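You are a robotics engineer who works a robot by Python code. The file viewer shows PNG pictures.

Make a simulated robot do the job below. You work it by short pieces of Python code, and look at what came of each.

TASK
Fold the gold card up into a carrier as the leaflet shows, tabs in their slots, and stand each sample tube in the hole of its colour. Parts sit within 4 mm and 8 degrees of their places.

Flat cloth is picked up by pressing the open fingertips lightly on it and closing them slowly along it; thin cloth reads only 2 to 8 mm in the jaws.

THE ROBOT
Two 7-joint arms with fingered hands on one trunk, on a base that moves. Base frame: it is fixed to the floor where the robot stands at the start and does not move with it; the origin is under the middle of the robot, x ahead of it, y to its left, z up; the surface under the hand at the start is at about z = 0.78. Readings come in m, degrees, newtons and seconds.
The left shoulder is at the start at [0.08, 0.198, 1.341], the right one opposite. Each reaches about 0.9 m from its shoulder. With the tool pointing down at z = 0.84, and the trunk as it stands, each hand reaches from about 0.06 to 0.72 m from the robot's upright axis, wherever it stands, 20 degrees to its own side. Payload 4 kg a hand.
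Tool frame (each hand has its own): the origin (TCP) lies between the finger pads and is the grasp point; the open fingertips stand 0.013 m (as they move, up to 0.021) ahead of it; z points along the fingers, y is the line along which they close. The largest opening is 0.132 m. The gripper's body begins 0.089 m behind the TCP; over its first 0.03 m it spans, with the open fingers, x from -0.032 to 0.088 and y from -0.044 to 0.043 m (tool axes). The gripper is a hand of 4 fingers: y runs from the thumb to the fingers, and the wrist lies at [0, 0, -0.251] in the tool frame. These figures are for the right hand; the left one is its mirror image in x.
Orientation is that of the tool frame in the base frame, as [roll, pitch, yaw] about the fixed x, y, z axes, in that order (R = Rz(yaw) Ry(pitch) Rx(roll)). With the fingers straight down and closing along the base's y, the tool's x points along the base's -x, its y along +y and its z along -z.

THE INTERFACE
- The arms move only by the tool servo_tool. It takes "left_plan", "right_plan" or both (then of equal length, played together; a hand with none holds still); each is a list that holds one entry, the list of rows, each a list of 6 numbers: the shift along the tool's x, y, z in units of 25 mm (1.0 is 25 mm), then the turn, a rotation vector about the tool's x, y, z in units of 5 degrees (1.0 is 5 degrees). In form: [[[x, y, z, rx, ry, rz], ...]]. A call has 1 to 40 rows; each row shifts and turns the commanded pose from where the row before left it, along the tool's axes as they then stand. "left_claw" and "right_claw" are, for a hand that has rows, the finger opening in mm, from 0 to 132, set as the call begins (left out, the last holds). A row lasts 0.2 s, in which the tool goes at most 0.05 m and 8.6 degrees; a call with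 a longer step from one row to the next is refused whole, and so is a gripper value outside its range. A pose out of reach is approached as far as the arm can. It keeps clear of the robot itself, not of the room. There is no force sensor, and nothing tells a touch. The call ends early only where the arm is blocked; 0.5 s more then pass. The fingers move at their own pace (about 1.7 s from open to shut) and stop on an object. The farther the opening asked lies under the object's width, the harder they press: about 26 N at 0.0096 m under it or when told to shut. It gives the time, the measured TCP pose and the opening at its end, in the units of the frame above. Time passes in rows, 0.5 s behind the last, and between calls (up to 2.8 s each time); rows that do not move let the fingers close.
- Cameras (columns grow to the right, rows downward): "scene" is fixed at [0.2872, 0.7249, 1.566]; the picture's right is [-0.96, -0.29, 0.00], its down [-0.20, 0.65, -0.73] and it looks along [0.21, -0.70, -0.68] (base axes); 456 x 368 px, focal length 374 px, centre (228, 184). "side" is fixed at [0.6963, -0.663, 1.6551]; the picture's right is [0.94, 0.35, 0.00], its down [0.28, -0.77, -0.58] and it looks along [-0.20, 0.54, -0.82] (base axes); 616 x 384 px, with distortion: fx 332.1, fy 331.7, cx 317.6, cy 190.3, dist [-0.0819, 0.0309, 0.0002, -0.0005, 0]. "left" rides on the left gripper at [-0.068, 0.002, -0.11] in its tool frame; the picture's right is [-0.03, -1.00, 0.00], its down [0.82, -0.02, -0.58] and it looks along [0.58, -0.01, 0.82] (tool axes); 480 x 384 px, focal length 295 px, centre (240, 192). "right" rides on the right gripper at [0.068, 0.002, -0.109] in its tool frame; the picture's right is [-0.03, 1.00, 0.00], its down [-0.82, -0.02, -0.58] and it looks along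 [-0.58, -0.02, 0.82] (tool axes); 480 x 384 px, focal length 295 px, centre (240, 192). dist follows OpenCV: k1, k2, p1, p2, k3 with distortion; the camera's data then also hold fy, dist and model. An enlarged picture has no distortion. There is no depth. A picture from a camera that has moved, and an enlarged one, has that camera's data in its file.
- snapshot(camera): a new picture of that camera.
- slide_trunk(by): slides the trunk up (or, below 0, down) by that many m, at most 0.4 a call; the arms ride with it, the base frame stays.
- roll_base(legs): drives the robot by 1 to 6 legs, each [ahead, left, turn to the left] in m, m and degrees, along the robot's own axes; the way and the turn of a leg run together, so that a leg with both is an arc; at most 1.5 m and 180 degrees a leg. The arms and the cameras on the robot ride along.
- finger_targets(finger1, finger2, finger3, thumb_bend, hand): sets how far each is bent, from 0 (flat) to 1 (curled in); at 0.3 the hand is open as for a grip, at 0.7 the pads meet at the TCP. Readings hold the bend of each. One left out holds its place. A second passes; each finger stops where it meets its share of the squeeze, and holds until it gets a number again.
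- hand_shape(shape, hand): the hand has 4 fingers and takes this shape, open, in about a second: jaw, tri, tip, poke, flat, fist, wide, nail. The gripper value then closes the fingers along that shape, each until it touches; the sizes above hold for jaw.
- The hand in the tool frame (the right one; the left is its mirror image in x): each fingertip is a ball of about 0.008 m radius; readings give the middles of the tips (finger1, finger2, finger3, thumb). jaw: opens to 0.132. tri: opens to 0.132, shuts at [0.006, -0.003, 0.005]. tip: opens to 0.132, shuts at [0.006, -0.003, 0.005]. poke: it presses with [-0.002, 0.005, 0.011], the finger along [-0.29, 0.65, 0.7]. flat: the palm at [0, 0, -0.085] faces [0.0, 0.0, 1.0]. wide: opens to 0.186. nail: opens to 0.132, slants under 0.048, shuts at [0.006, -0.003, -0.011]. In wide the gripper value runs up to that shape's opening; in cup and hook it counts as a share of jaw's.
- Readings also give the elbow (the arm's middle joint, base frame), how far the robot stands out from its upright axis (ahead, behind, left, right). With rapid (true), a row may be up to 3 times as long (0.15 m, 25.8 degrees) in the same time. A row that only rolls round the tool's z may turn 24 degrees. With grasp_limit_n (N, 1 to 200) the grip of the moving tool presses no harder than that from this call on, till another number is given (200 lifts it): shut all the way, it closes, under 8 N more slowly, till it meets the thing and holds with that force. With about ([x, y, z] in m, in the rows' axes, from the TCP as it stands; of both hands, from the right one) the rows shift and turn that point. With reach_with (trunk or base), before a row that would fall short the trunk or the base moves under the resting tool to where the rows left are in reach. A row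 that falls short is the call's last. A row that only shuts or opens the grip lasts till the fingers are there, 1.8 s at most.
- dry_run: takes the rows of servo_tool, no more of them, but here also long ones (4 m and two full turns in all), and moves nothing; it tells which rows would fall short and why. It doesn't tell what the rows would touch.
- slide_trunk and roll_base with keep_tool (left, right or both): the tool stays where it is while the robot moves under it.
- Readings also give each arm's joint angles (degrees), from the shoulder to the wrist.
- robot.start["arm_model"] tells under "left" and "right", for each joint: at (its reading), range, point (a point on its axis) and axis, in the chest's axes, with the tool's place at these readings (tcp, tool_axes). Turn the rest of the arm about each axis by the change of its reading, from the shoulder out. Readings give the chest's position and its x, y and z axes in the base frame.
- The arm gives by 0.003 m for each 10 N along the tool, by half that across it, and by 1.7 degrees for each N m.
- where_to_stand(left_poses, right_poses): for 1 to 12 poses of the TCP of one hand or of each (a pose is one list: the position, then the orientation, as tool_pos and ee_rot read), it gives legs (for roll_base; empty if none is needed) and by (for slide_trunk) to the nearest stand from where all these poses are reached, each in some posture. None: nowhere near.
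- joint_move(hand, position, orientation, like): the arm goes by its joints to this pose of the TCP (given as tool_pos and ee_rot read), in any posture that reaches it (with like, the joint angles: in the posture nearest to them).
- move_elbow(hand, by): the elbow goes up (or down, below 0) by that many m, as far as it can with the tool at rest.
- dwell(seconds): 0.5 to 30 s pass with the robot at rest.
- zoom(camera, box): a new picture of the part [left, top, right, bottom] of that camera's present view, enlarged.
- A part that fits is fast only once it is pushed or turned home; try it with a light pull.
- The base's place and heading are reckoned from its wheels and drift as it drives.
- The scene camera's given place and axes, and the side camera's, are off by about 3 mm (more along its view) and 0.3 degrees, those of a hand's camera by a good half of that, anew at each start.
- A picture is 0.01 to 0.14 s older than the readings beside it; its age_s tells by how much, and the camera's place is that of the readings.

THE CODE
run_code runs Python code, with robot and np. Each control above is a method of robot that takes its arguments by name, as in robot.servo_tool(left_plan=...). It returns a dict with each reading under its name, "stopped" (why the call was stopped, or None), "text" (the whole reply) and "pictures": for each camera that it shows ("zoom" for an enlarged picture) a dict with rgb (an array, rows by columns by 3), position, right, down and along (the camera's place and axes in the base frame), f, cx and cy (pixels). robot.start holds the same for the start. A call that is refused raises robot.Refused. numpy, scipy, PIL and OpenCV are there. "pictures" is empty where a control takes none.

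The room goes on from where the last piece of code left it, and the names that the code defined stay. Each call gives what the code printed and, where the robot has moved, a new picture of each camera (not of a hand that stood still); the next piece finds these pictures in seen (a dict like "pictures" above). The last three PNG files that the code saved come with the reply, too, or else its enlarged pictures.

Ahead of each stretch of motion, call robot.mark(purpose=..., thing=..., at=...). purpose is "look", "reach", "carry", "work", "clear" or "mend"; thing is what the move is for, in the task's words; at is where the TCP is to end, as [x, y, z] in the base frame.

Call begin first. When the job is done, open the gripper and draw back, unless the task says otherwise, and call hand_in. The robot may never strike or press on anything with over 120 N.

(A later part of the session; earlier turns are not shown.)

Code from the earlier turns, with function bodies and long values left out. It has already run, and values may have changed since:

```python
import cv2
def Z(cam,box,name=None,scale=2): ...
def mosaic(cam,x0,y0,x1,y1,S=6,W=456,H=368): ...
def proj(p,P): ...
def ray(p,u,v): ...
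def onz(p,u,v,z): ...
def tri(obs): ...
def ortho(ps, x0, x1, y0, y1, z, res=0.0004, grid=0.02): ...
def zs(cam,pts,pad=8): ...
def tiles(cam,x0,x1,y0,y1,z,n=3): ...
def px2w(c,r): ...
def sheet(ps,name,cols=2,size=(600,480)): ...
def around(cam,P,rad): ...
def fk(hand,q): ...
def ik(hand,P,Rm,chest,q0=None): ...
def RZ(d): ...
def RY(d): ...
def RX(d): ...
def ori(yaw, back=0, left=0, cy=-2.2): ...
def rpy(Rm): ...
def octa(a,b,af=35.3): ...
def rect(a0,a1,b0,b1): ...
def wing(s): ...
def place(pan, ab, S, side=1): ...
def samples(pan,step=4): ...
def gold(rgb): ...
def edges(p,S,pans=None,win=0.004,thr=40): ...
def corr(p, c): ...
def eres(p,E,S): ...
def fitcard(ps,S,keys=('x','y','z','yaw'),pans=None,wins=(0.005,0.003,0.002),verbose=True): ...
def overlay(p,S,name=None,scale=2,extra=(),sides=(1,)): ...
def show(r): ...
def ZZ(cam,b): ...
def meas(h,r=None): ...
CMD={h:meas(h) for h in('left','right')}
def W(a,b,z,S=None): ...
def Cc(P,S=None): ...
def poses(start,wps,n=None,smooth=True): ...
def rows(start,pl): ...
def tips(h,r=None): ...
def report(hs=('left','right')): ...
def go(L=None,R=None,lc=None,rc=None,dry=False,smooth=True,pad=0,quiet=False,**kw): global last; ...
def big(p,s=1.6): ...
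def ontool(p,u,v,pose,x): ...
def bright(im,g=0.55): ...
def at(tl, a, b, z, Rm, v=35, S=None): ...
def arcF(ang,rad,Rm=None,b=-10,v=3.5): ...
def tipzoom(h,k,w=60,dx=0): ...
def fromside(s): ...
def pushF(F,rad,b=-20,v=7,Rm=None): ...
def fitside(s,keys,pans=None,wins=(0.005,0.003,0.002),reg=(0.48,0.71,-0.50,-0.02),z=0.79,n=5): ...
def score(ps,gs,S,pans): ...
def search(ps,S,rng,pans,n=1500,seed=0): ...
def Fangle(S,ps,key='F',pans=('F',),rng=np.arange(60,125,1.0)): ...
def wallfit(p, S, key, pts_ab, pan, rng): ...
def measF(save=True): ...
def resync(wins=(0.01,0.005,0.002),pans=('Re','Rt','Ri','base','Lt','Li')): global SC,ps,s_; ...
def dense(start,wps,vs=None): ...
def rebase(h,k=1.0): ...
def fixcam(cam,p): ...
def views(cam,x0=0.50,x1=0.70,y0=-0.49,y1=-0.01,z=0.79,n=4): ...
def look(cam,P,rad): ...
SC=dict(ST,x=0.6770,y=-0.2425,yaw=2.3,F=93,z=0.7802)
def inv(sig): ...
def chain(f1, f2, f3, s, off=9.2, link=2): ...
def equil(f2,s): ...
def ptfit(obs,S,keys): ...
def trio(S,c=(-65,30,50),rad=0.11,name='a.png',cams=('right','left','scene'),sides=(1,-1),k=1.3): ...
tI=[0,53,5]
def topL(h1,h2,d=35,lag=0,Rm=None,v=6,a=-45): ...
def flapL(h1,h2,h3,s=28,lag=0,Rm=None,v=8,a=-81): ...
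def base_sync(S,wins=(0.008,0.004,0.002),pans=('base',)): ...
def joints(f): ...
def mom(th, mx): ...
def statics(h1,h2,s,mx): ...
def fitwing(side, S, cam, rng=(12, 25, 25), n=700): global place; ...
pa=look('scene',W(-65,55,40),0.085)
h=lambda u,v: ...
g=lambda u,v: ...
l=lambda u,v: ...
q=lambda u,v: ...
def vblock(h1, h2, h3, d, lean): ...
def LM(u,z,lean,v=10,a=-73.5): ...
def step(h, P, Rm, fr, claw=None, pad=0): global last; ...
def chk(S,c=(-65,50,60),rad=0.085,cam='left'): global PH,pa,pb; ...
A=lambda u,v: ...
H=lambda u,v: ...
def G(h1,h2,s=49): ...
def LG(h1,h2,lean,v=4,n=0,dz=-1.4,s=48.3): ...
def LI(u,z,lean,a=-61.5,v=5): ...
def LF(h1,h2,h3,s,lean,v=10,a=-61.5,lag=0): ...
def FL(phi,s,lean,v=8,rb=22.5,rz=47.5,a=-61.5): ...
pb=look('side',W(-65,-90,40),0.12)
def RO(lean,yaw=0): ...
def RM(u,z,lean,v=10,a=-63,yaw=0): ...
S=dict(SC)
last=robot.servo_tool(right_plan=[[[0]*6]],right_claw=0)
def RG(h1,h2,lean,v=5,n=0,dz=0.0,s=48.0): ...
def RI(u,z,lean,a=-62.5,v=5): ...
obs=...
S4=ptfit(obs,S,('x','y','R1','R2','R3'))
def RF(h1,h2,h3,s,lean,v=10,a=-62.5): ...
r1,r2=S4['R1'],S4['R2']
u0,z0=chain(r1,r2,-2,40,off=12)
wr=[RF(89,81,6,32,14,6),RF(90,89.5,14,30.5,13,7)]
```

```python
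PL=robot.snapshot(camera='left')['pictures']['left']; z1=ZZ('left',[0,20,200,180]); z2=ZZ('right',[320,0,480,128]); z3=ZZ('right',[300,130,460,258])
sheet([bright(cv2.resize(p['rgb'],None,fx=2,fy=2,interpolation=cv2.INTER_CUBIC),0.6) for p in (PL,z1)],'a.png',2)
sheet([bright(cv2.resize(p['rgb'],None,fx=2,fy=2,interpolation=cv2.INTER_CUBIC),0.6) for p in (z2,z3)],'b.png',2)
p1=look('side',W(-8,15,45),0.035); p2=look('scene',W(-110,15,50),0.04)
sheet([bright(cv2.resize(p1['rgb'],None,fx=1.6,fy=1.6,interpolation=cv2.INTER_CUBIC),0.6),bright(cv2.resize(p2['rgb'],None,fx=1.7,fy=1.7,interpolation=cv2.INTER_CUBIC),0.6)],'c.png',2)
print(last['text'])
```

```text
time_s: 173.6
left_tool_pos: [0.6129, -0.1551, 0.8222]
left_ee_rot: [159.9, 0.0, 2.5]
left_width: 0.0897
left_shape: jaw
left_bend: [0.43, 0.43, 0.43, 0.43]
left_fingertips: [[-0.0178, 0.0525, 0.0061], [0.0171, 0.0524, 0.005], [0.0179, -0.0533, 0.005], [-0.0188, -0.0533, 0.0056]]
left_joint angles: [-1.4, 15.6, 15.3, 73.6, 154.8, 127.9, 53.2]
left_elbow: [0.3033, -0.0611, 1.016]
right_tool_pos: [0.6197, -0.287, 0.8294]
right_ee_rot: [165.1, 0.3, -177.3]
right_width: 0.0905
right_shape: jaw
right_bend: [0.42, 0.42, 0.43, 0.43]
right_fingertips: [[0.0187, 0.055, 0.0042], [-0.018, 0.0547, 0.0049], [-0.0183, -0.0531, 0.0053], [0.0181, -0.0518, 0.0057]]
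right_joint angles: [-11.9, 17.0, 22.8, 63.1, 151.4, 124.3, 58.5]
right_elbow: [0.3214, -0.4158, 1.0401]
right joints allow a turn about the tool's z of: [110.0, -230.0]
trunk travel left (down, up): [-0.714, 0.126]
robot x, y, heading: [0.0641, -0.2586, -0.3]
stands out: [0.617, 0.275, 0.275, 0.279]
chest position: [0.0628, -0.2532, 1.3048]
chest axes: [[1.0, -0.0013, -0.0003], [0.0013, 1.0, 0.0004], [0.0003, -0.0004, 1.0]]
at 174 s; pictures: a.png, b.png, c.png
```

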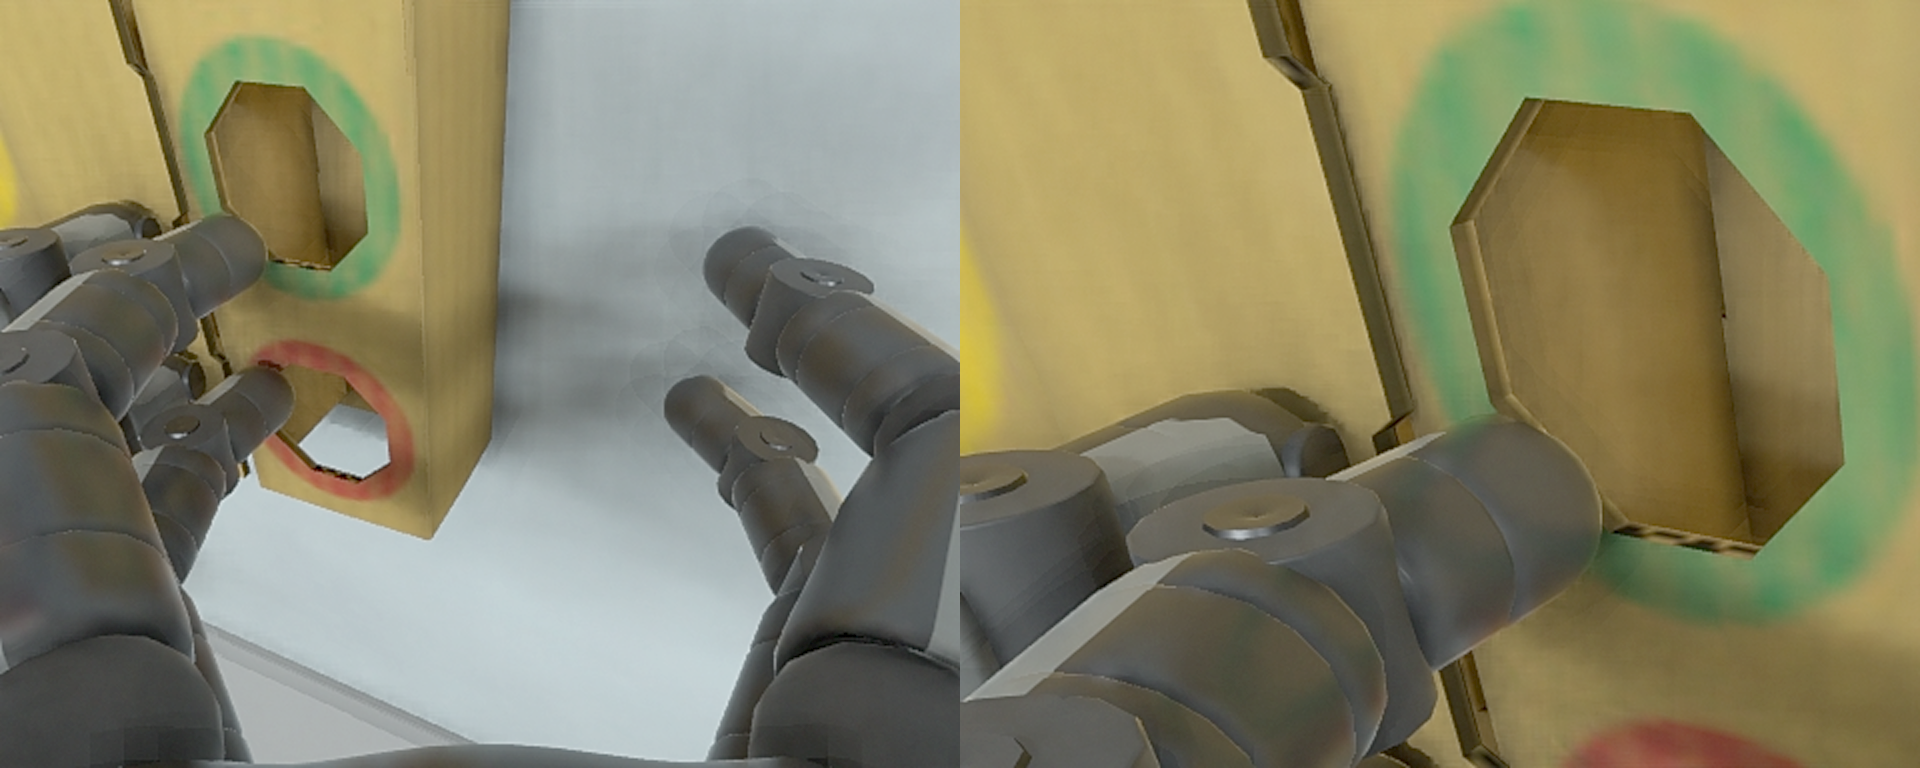

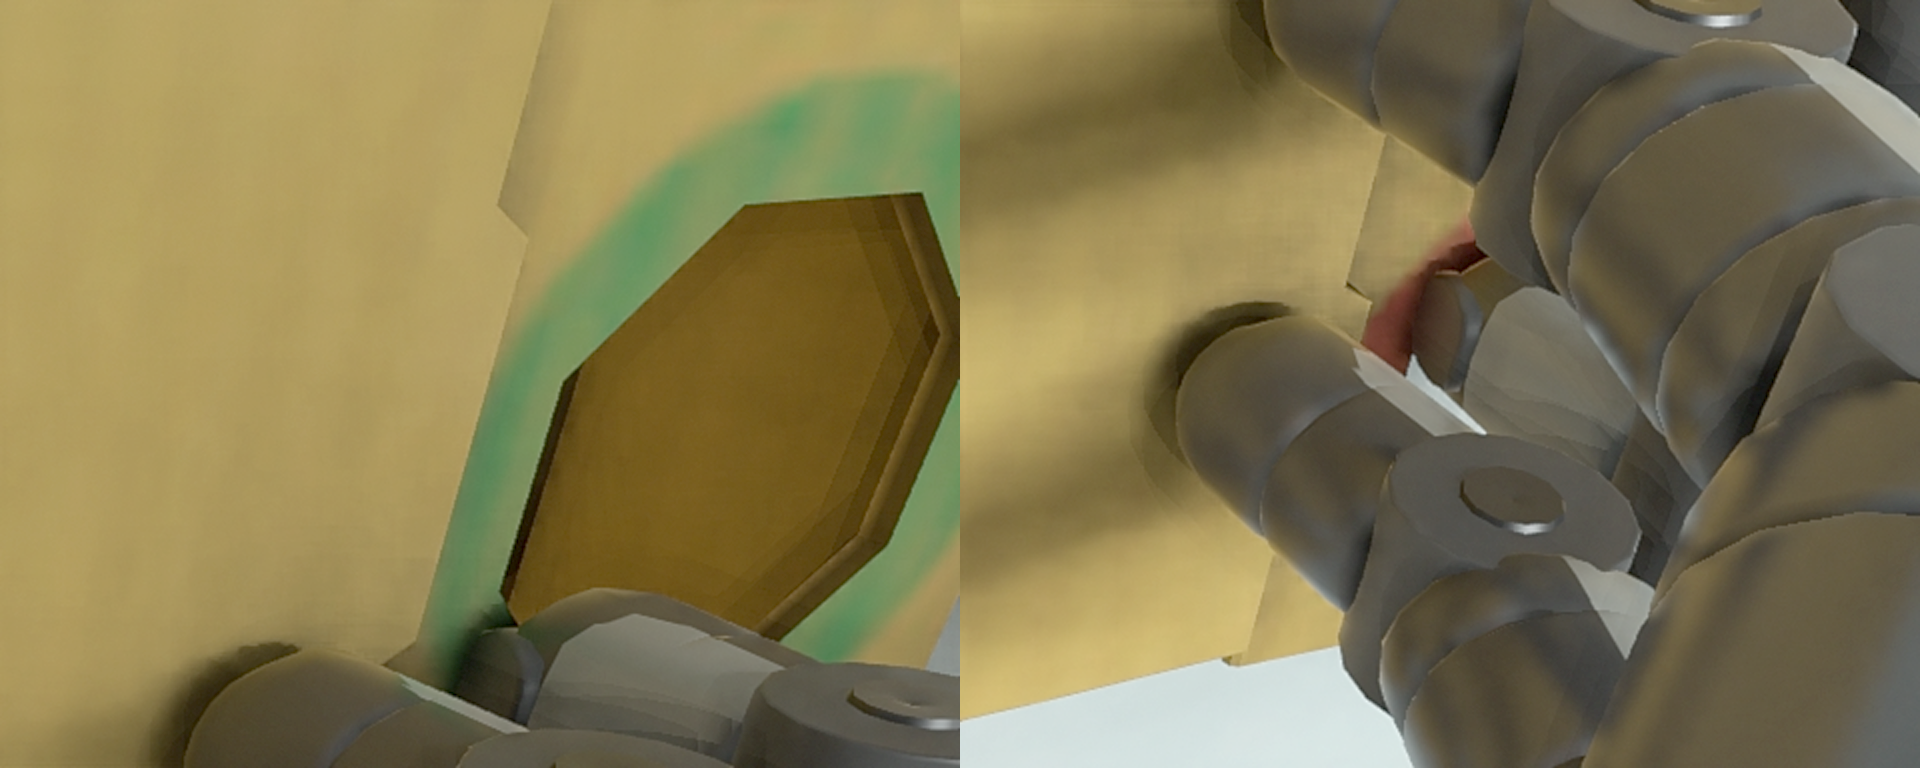

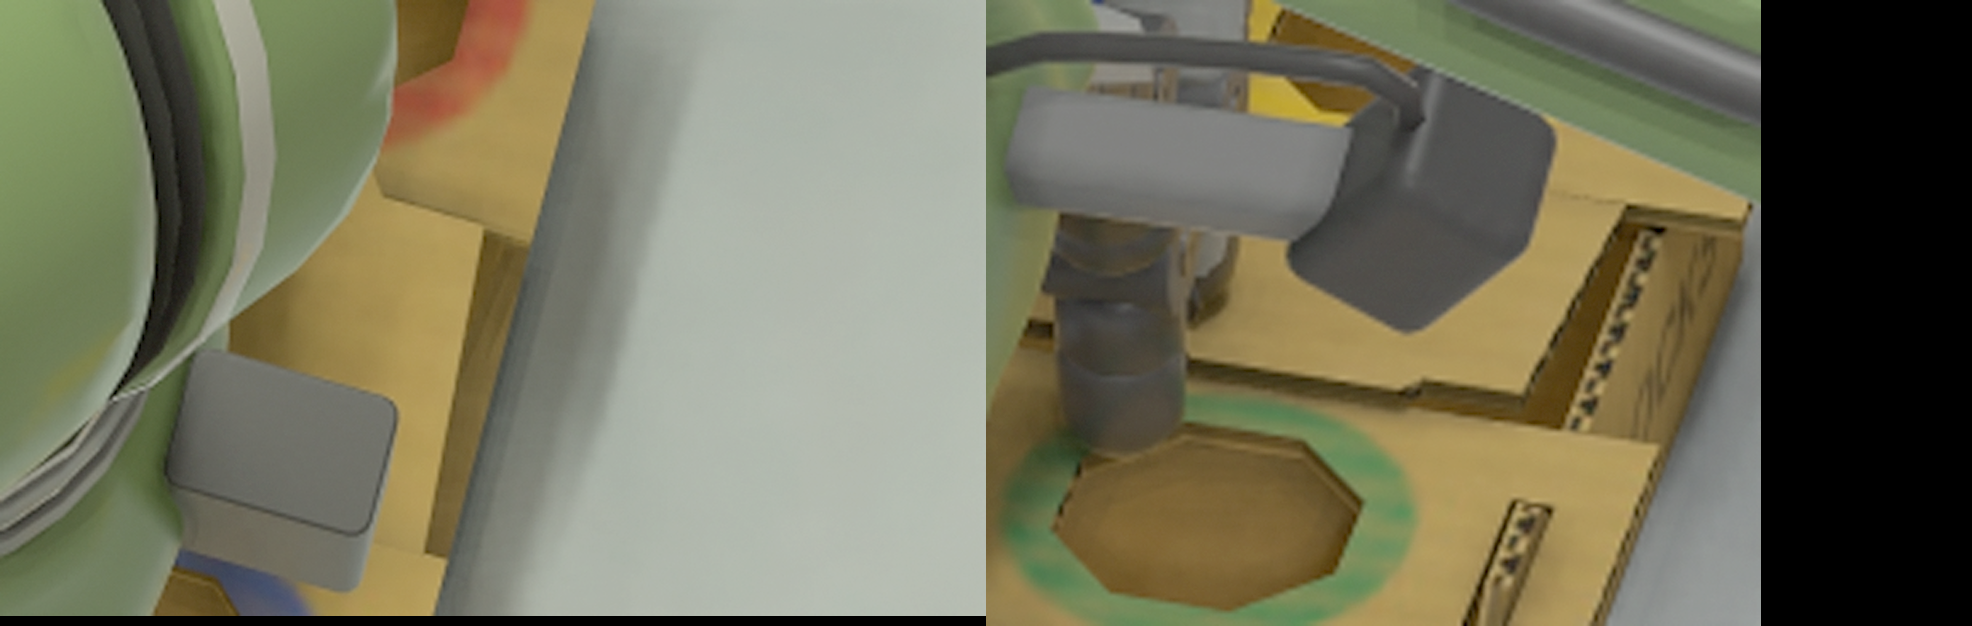

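```python
PL0,RL0=CMD['left']; PR0,RR0=CMD['right']; bdir=RZ(SC['yaw'])@np.array([0,1,0])
wl=[(PL0+bdir*0.002+[0,0,0.0003],RL0,1,5)]
wr=[(PR0+[0,0,0.006]-bdir*0.0015,RR0,3,2),(PR0+[0,0,0.0065]-bdir*0.0045,RR0,2,2),(PR0+[0,0,0.003]-bdir*0.0055,RR0,2,2)]
robot.mark(purpose='work',thing='right inner wall of the gold card',at=wr[-1][0].tolist())
go(L=wl,R=wr)
S.update(R1=90,R2=90,R3=8); chk(S,c=(-85,-35,40),rad=0.085,cam='right')
z1=ZZ('left',[0,20,200,180]); sheet([bright(cv2.resize(z1['rgb'],None,fx=2,fy=2,interpolation=cv2.INTER_CUBIC),0.6)],'c.png',1)
```

```text
rows 9 t 175.9
left pos [ 0.6134 -0.1523  0.8216] err mm [ 1.  -0.4  3.2] rot err [-0.1 -0.   0. ] w 0.0903 q [-1.0, 15.0, 15.0, 74.0, 155.0, 128.0, 53.0]
    tips(card mm) [[-80.0, 37.6, 58.1], [-44.9, 39.2, 57.4], [-44.2, 138.4, 21.1], [-80.9, 138.2, 20.5]]
right pos [ 0.6206 -0.2902  0.8293] err mm [1.6 2.6 6.4] rot err [ 1.3 -0.2 -0.1] w 0.0904 q [-12.0, 16.0, 23.0, 64.0, 151.0, 125.0, 58.0]
    tips(card mm) [[-78.8, 5.3, 60.1], [-43.0, 5.7, 60.2], [-42.4, -98.2, 33.6], [-78.8, -96.8, 33.4]]
at 176 s; pictures: scene, right, side, a.png, b.png, c.png
```

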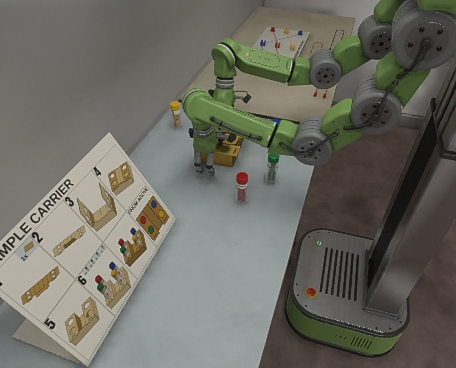

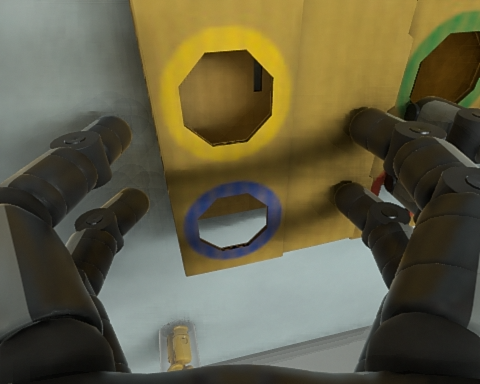

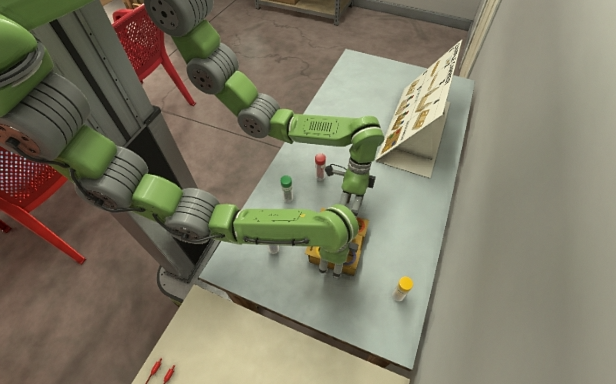

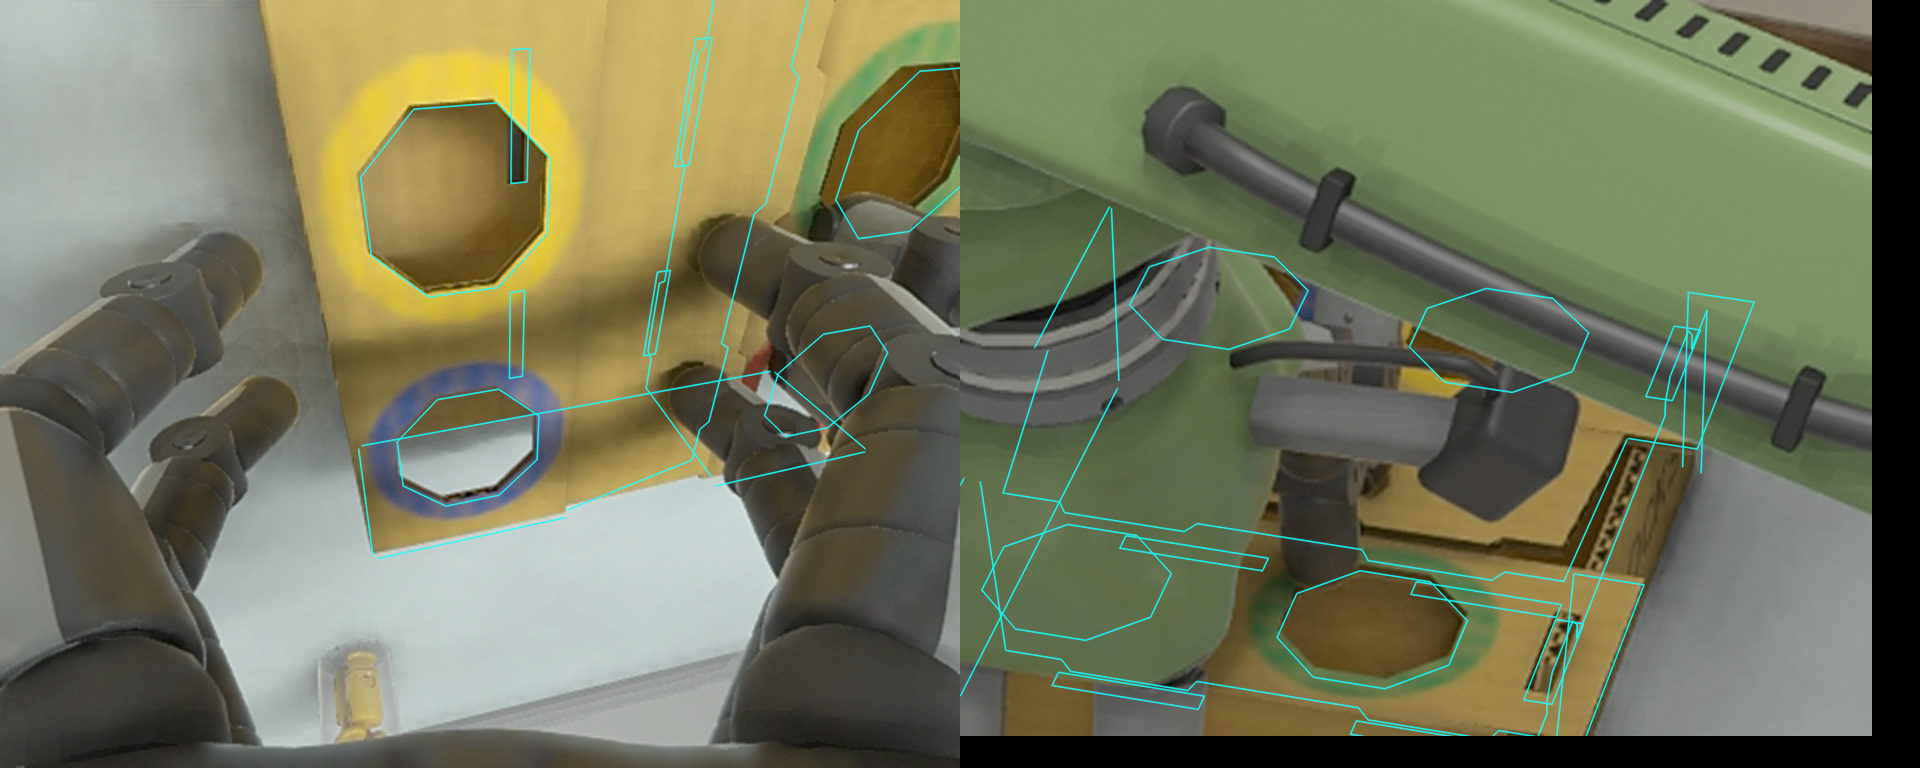

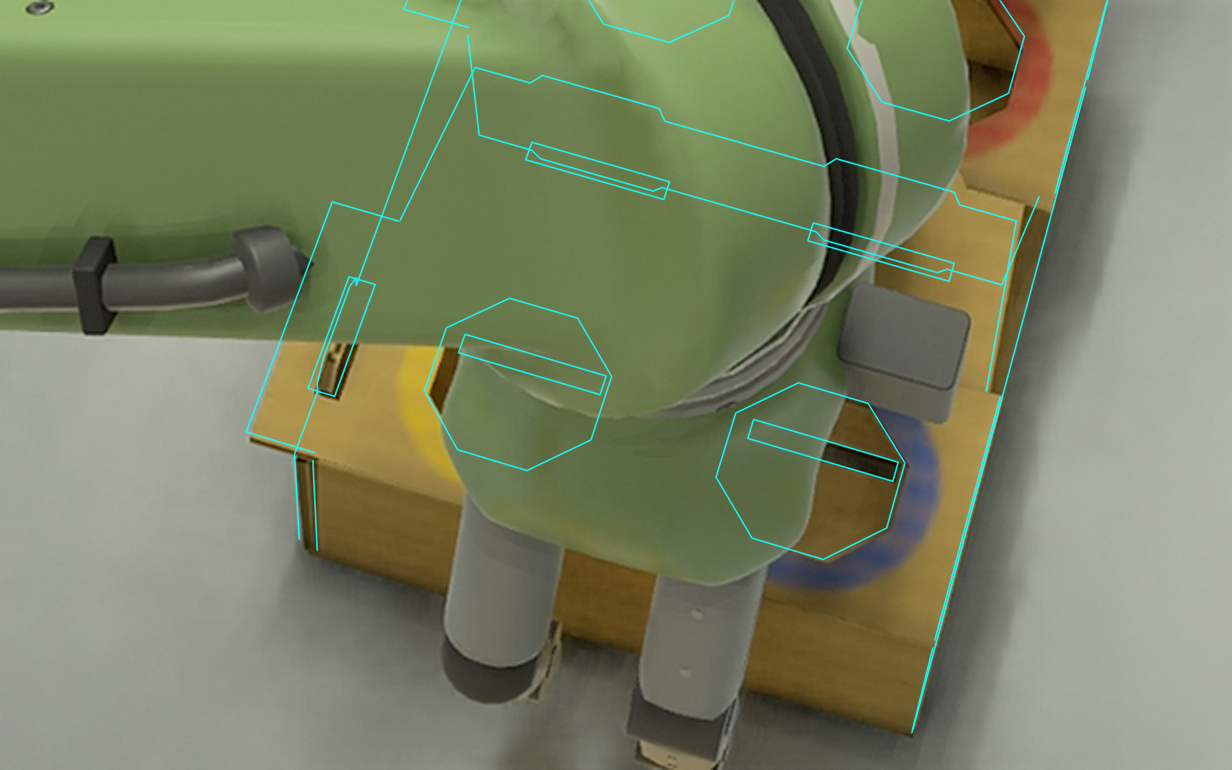

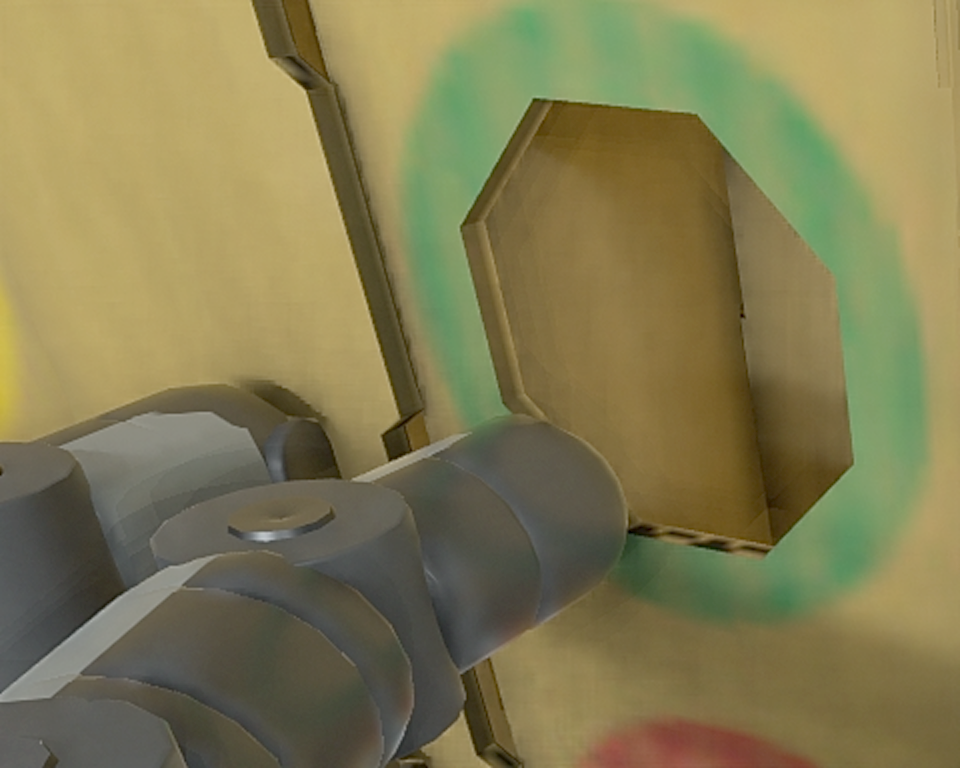

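```python
z1=ZZ('left',[40,0,120,64]); z2=look('scene',W(-118,23,50),0.022); z3=look('side',W(-5,20,48),0.022)
sheet([bright(cv2.resize(p['rgb'],None,fx=2,fy=2,interpolation=cv2.INTER_CUBIC),0.6) for p in (z1,z2)],'a.png',2)
S.update(R1=90,R2=90,R3=-3,L1=90,L2=90,L3=90)
sheet([bright(overlay(p,S,None,2,sides=(-1,1)),0.6) for p in (z1,z2)],'b.png',2)
z4=look('side',W(-131,-60,40),0.04); z5=look('scene',W(-131,55,40),0.04)
sheet([bright(overlay(z4,S,None,1.6,sides=(-1,)),0.6),bright(overlay(z5,S,None,1.7,sides=(-1,)),0.6)],'c.png',2)
```

```text
at 176 s; pictures: a.png, b.png, c.png
```

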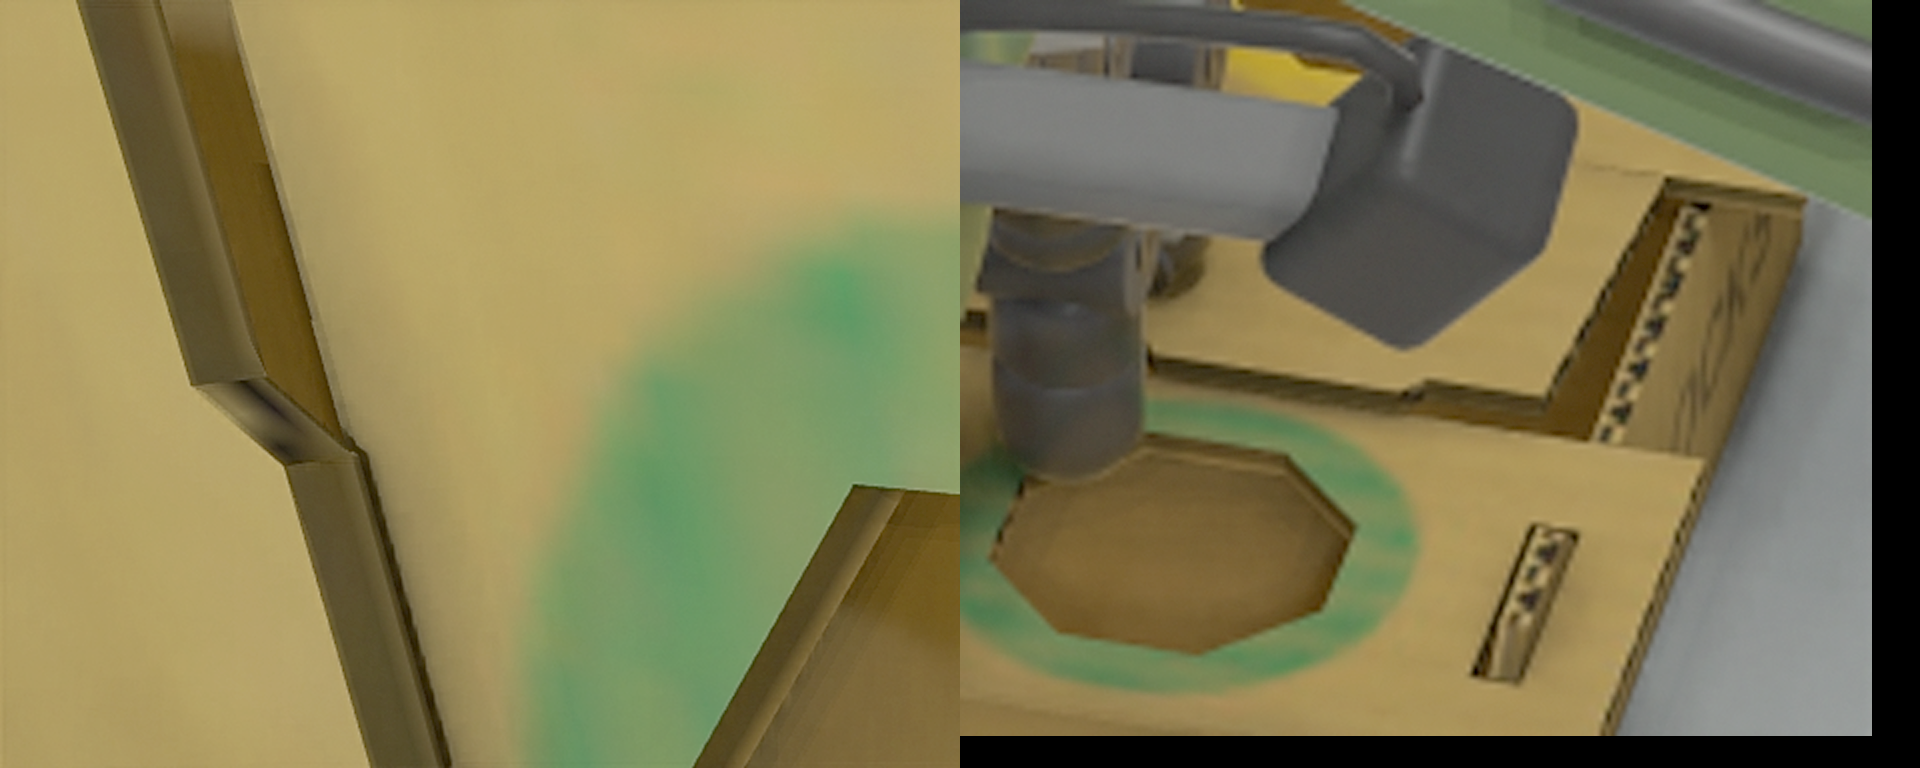

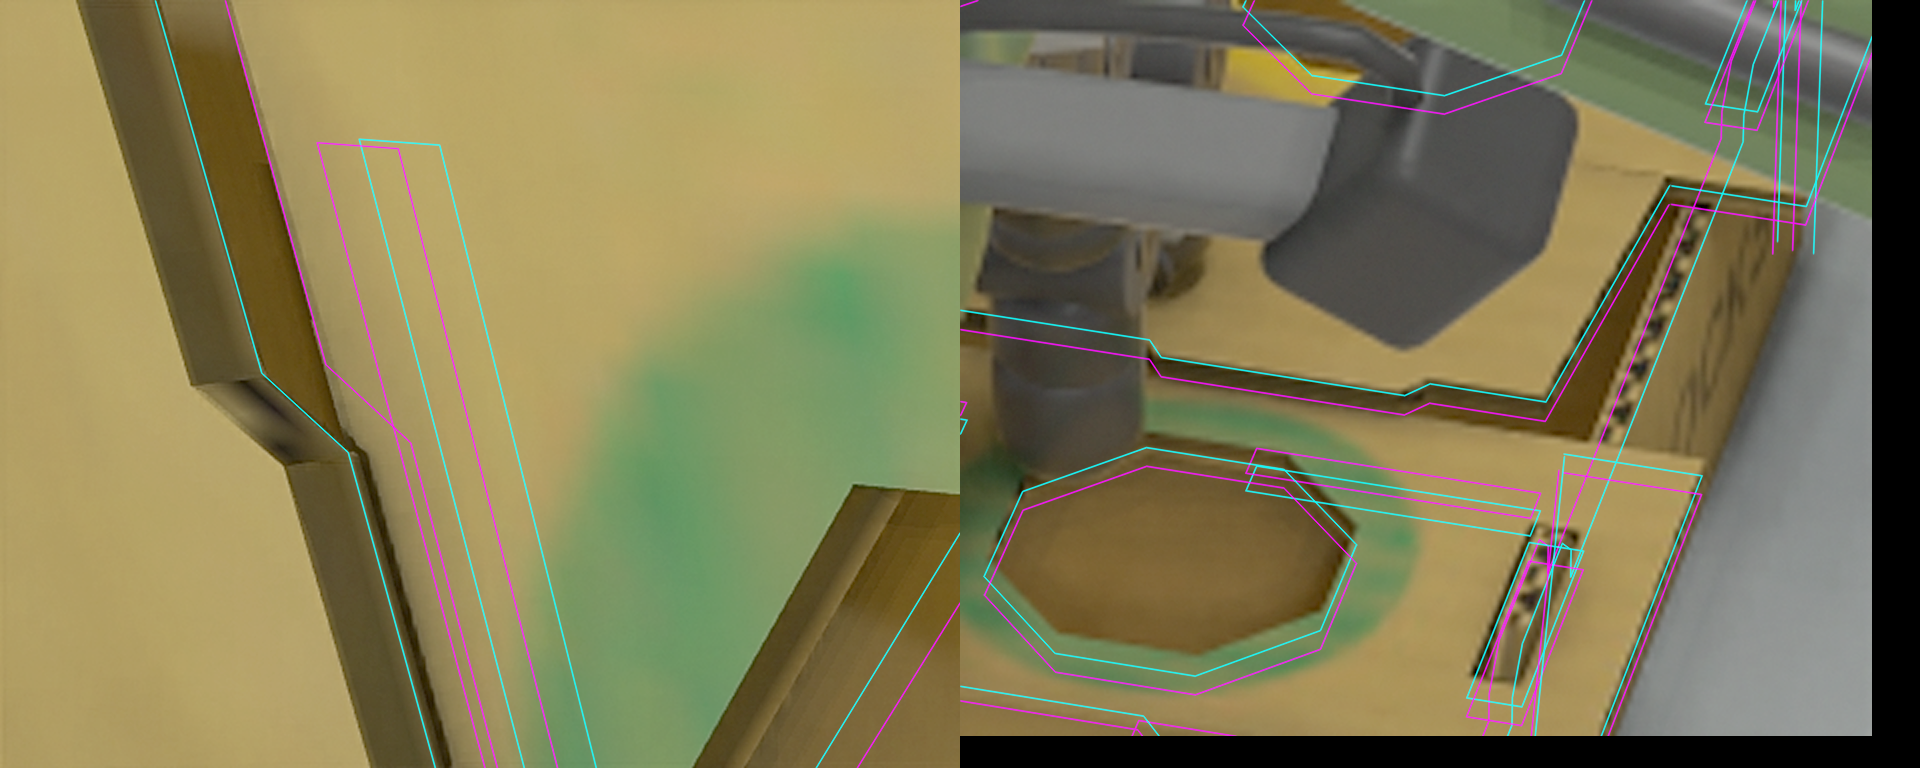

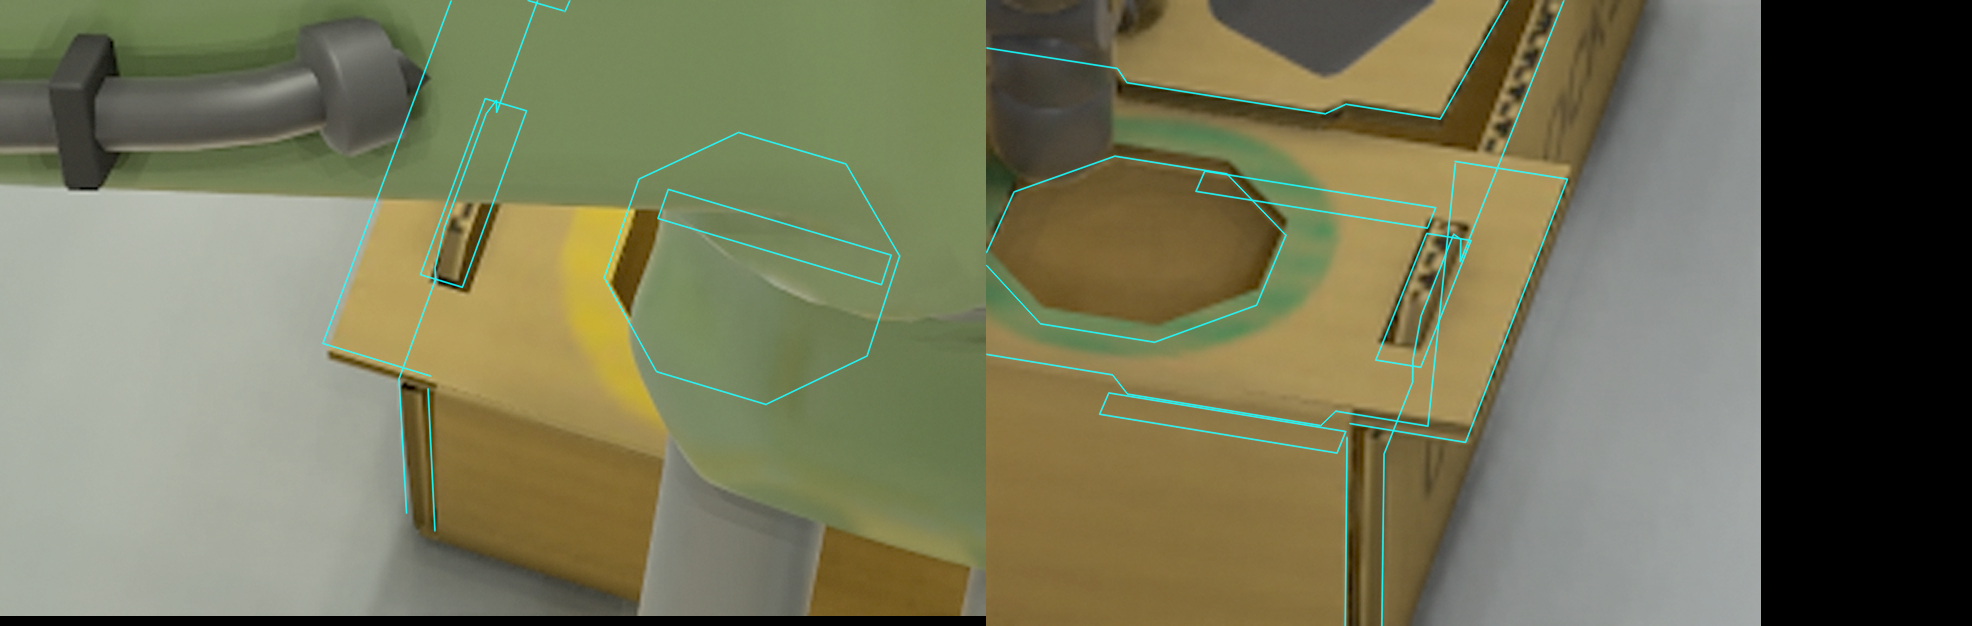

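```python
PR0,RR0=CMD['right']
wl=[LI(42,62,20,-63,v=5),LI(66,62,19,-63,v=10),LI(70,56.5,19,-63,v=4),LI(73,54,19,-63,v=2)]
wr=[(PR0+[0,0,0.003],RR0,1.5,2),(PR0+[0,0,0.003],RR0,1.5,7)]
robot.mark(purpose='mend',thing='left top of the gold card',at=wl[-1][0].tolist())
go(L=wl,R=wr)
S.update(R1=90,R2=90,R3=3); chk(S,c=(-85,-0,40),rad=0.085,cam='right')
z2=look('scene',W(-118,23,50),0.03); z3=look('side',W(-5,20,48),0.03)
sheet([bright(overlay(z2,S,None,1.7,sides=(-1,)),0.6),bright(overlay(z3,S,None,1.6,sides=(-1,)),0.6)],'c.png',2)
```

```text
rows 12 t 178.8
left pos [ 0.6108 -0.12    0.8234] err mm [-0.1 -2.3  4.4] rot err [ 0.2 -0.1 -0.1] w 0.0906 q [2.0, 15.0, 17.0, 74.0, 152.0, 131.0, 47.0]
    tips(card mm) [[-81.5, 69.0, 59.1], [-46.2, 69.3, 58.4], [-45.2, 171.3, 24.0], [-81.9, 171.1, 23.4]]
right pos [ 0.6195 -0.2925  0.83  ] err mm [0.5 0.3 4.1] rot err [ 1.  -0.3 -0.1] w 0.0891 q [-12.0, 16.0, 24.0, 64.0, 150.0, 126.0, 58.0]
    tips(card mm) [[-80.2, 1.4, 60.3], [-44.1, 2.9, 61.0], [-43.6, -100.5, 34.6], [-80.0, -99.1, 34.3]]
at 179 s; pictures: scene, left, side, a.png, b.png, c.png
```

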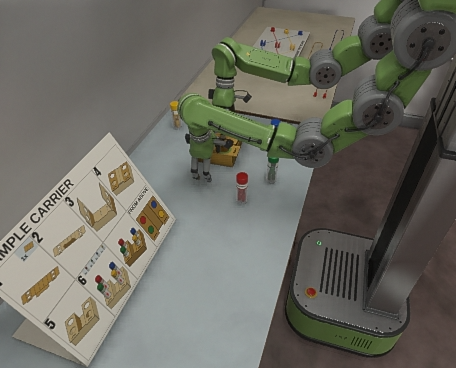

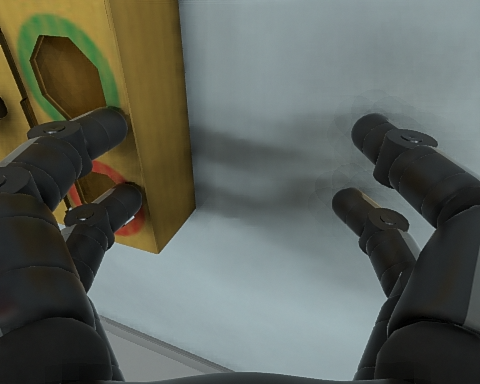

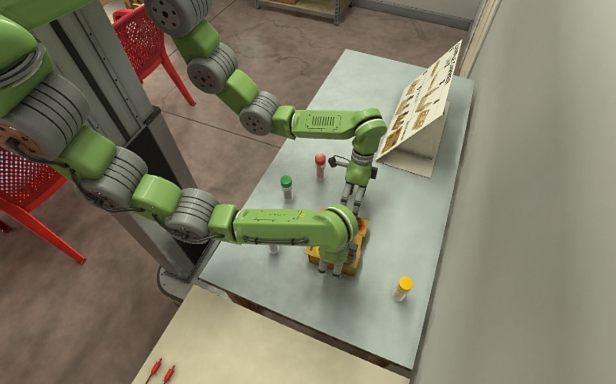

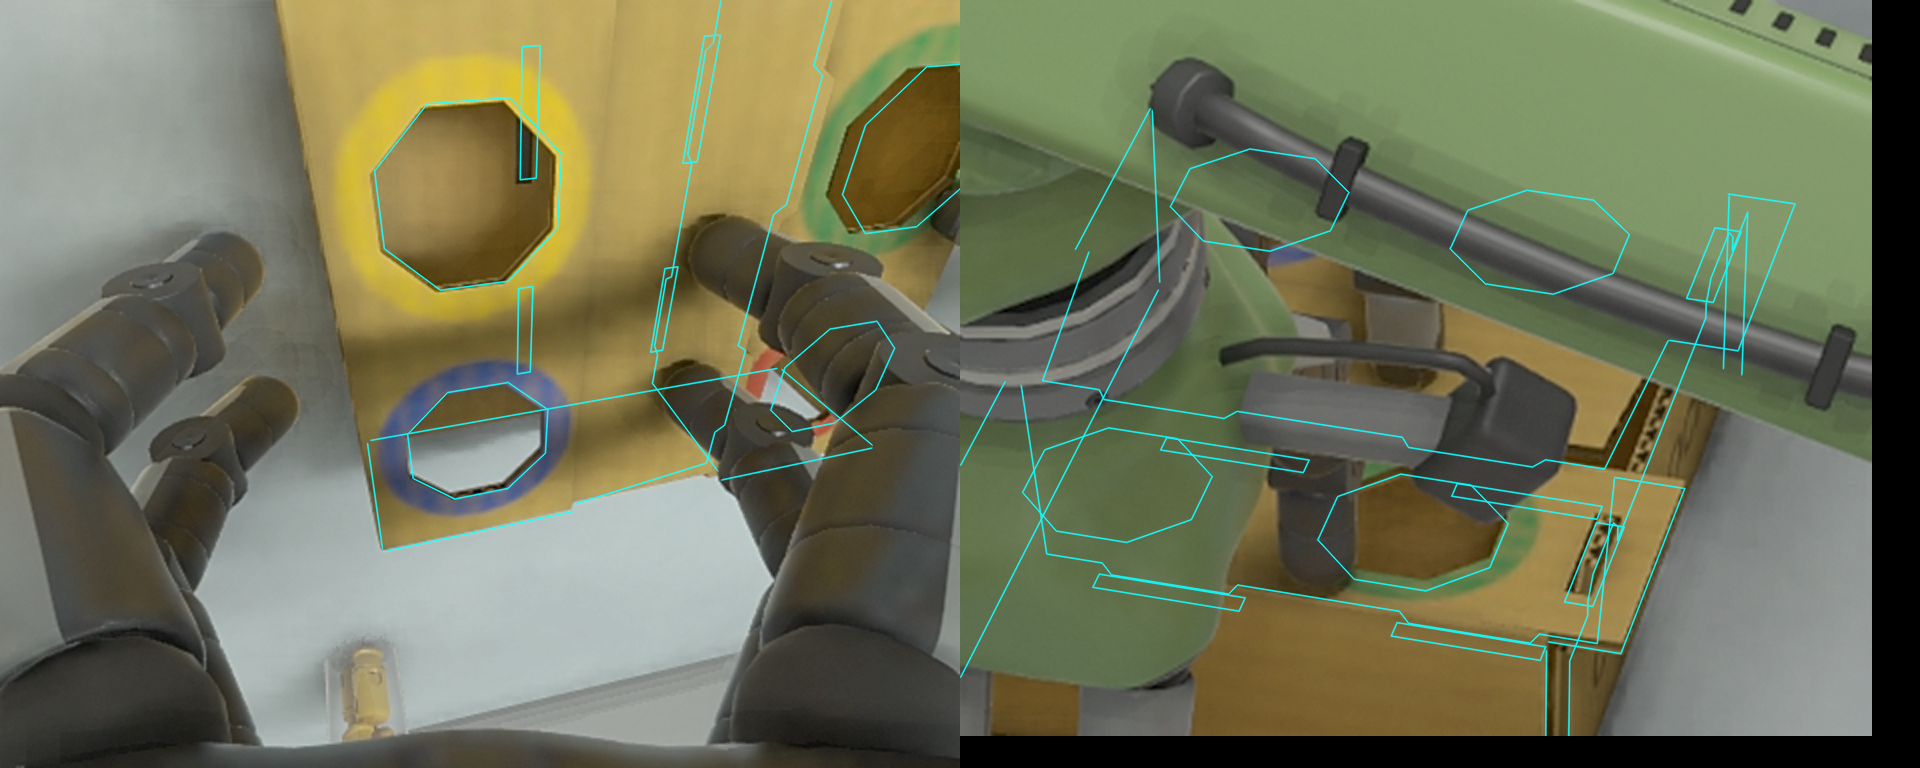

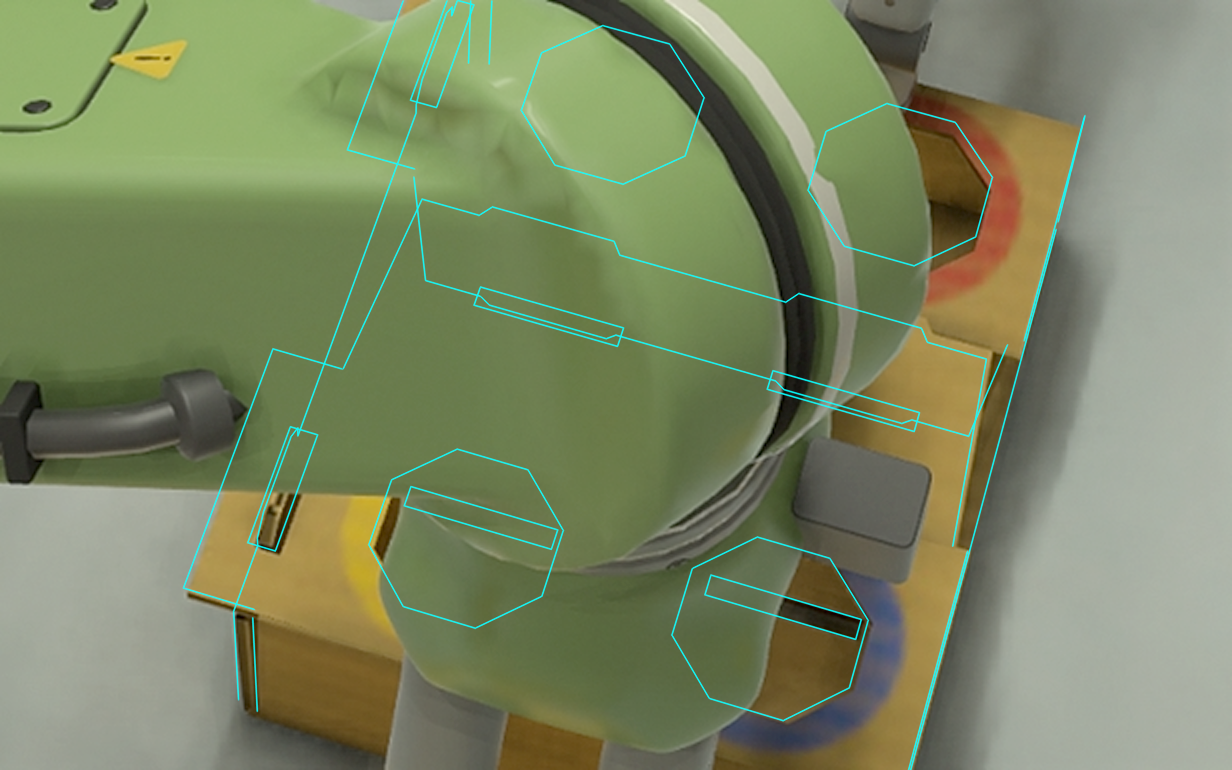

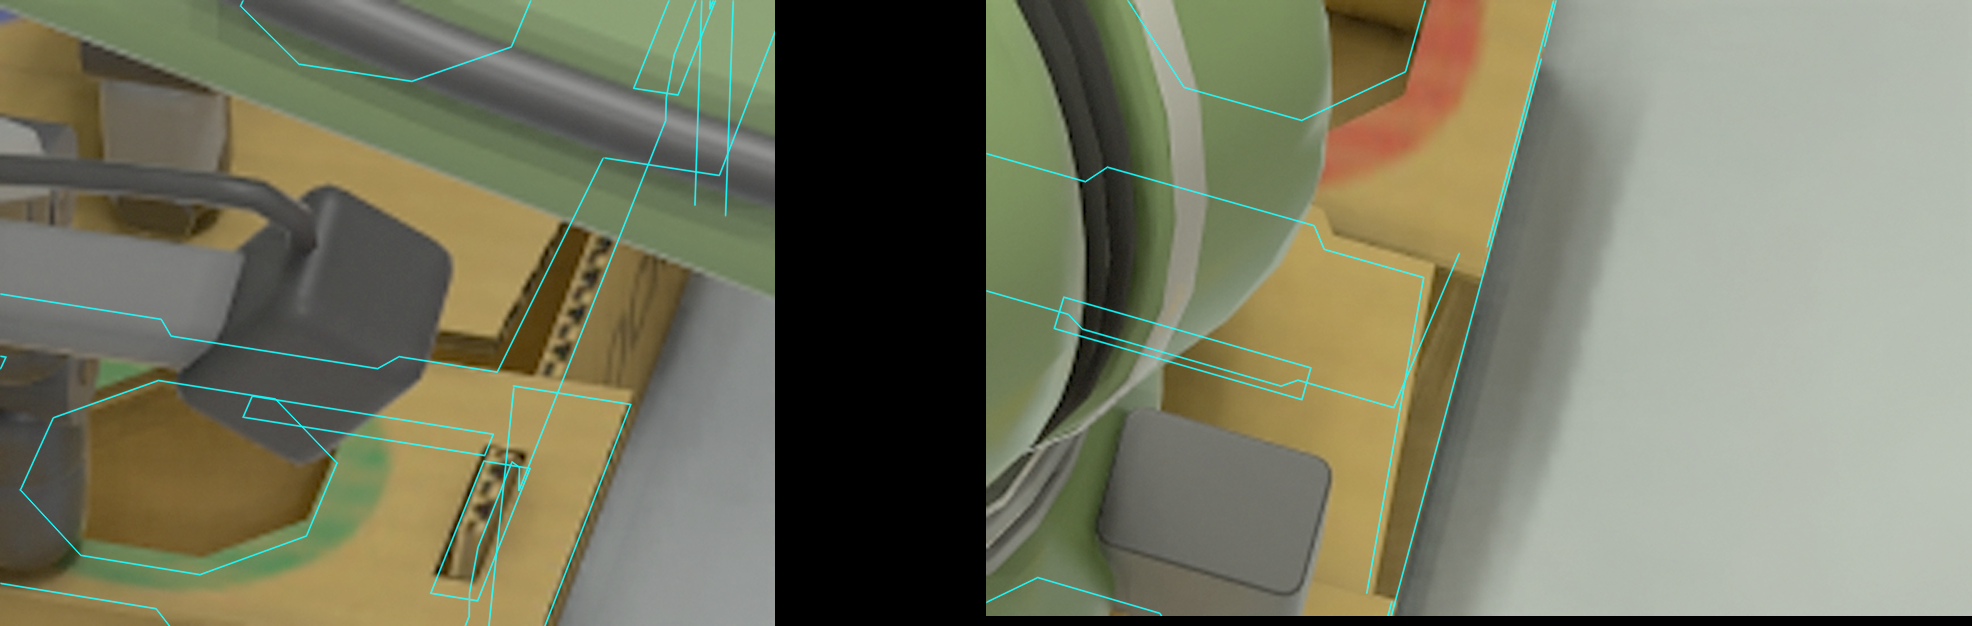

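```python
PR0,RR0=CMD['right']
wr=[(PR0+[0,0,0.013]-bdir*0.001,RR0,4,3)]
robot.mark(purpose='mend',thing='right inner wall of the gold card',at=wr[-1][0].tolist())
go(R=wr); report(['left'])
S.update(R1=90,R2=90,R3=-3); chk(S,c=(-85,-0,40),rad=0.085,cam='right')
```

```text
rows 6 t 180.4
right pos [ 0.6181 -0.2937  0.8401] err mm [-0.9  0.1  1.2] rot err [ 0.3 -0.2 -0.1] w 0.09 q [-12.0, 16.0, 25.0, 64.0, 147.0, 129.0, 57.0]
    tips(card mm) [[-81.3, 2.1, 69.4], [-45.5, 1.8, 70.4], [-45.1, -101.9, 45.3], [-81.5, -100.5, 45.1]]
left pos [ 0.6106 -0.1186  0.8231] err mm [-0.3 -0.9  4.1] rot err [-0.1 -0.1 -0.1] w 0.0894 q [2.0, 14.0, 17.0, 74.0, 152.0, 131.0, 47.0]
    tips(card mm) [[-81.6, 73.9, 58.4], [-46.0, 72.2, 58.0], [-45.4, 172.6, 23.5], [-82.1, 172.4, 22.8]]
at 181 s; pictures: scene, right, side, a.png, b.png
```

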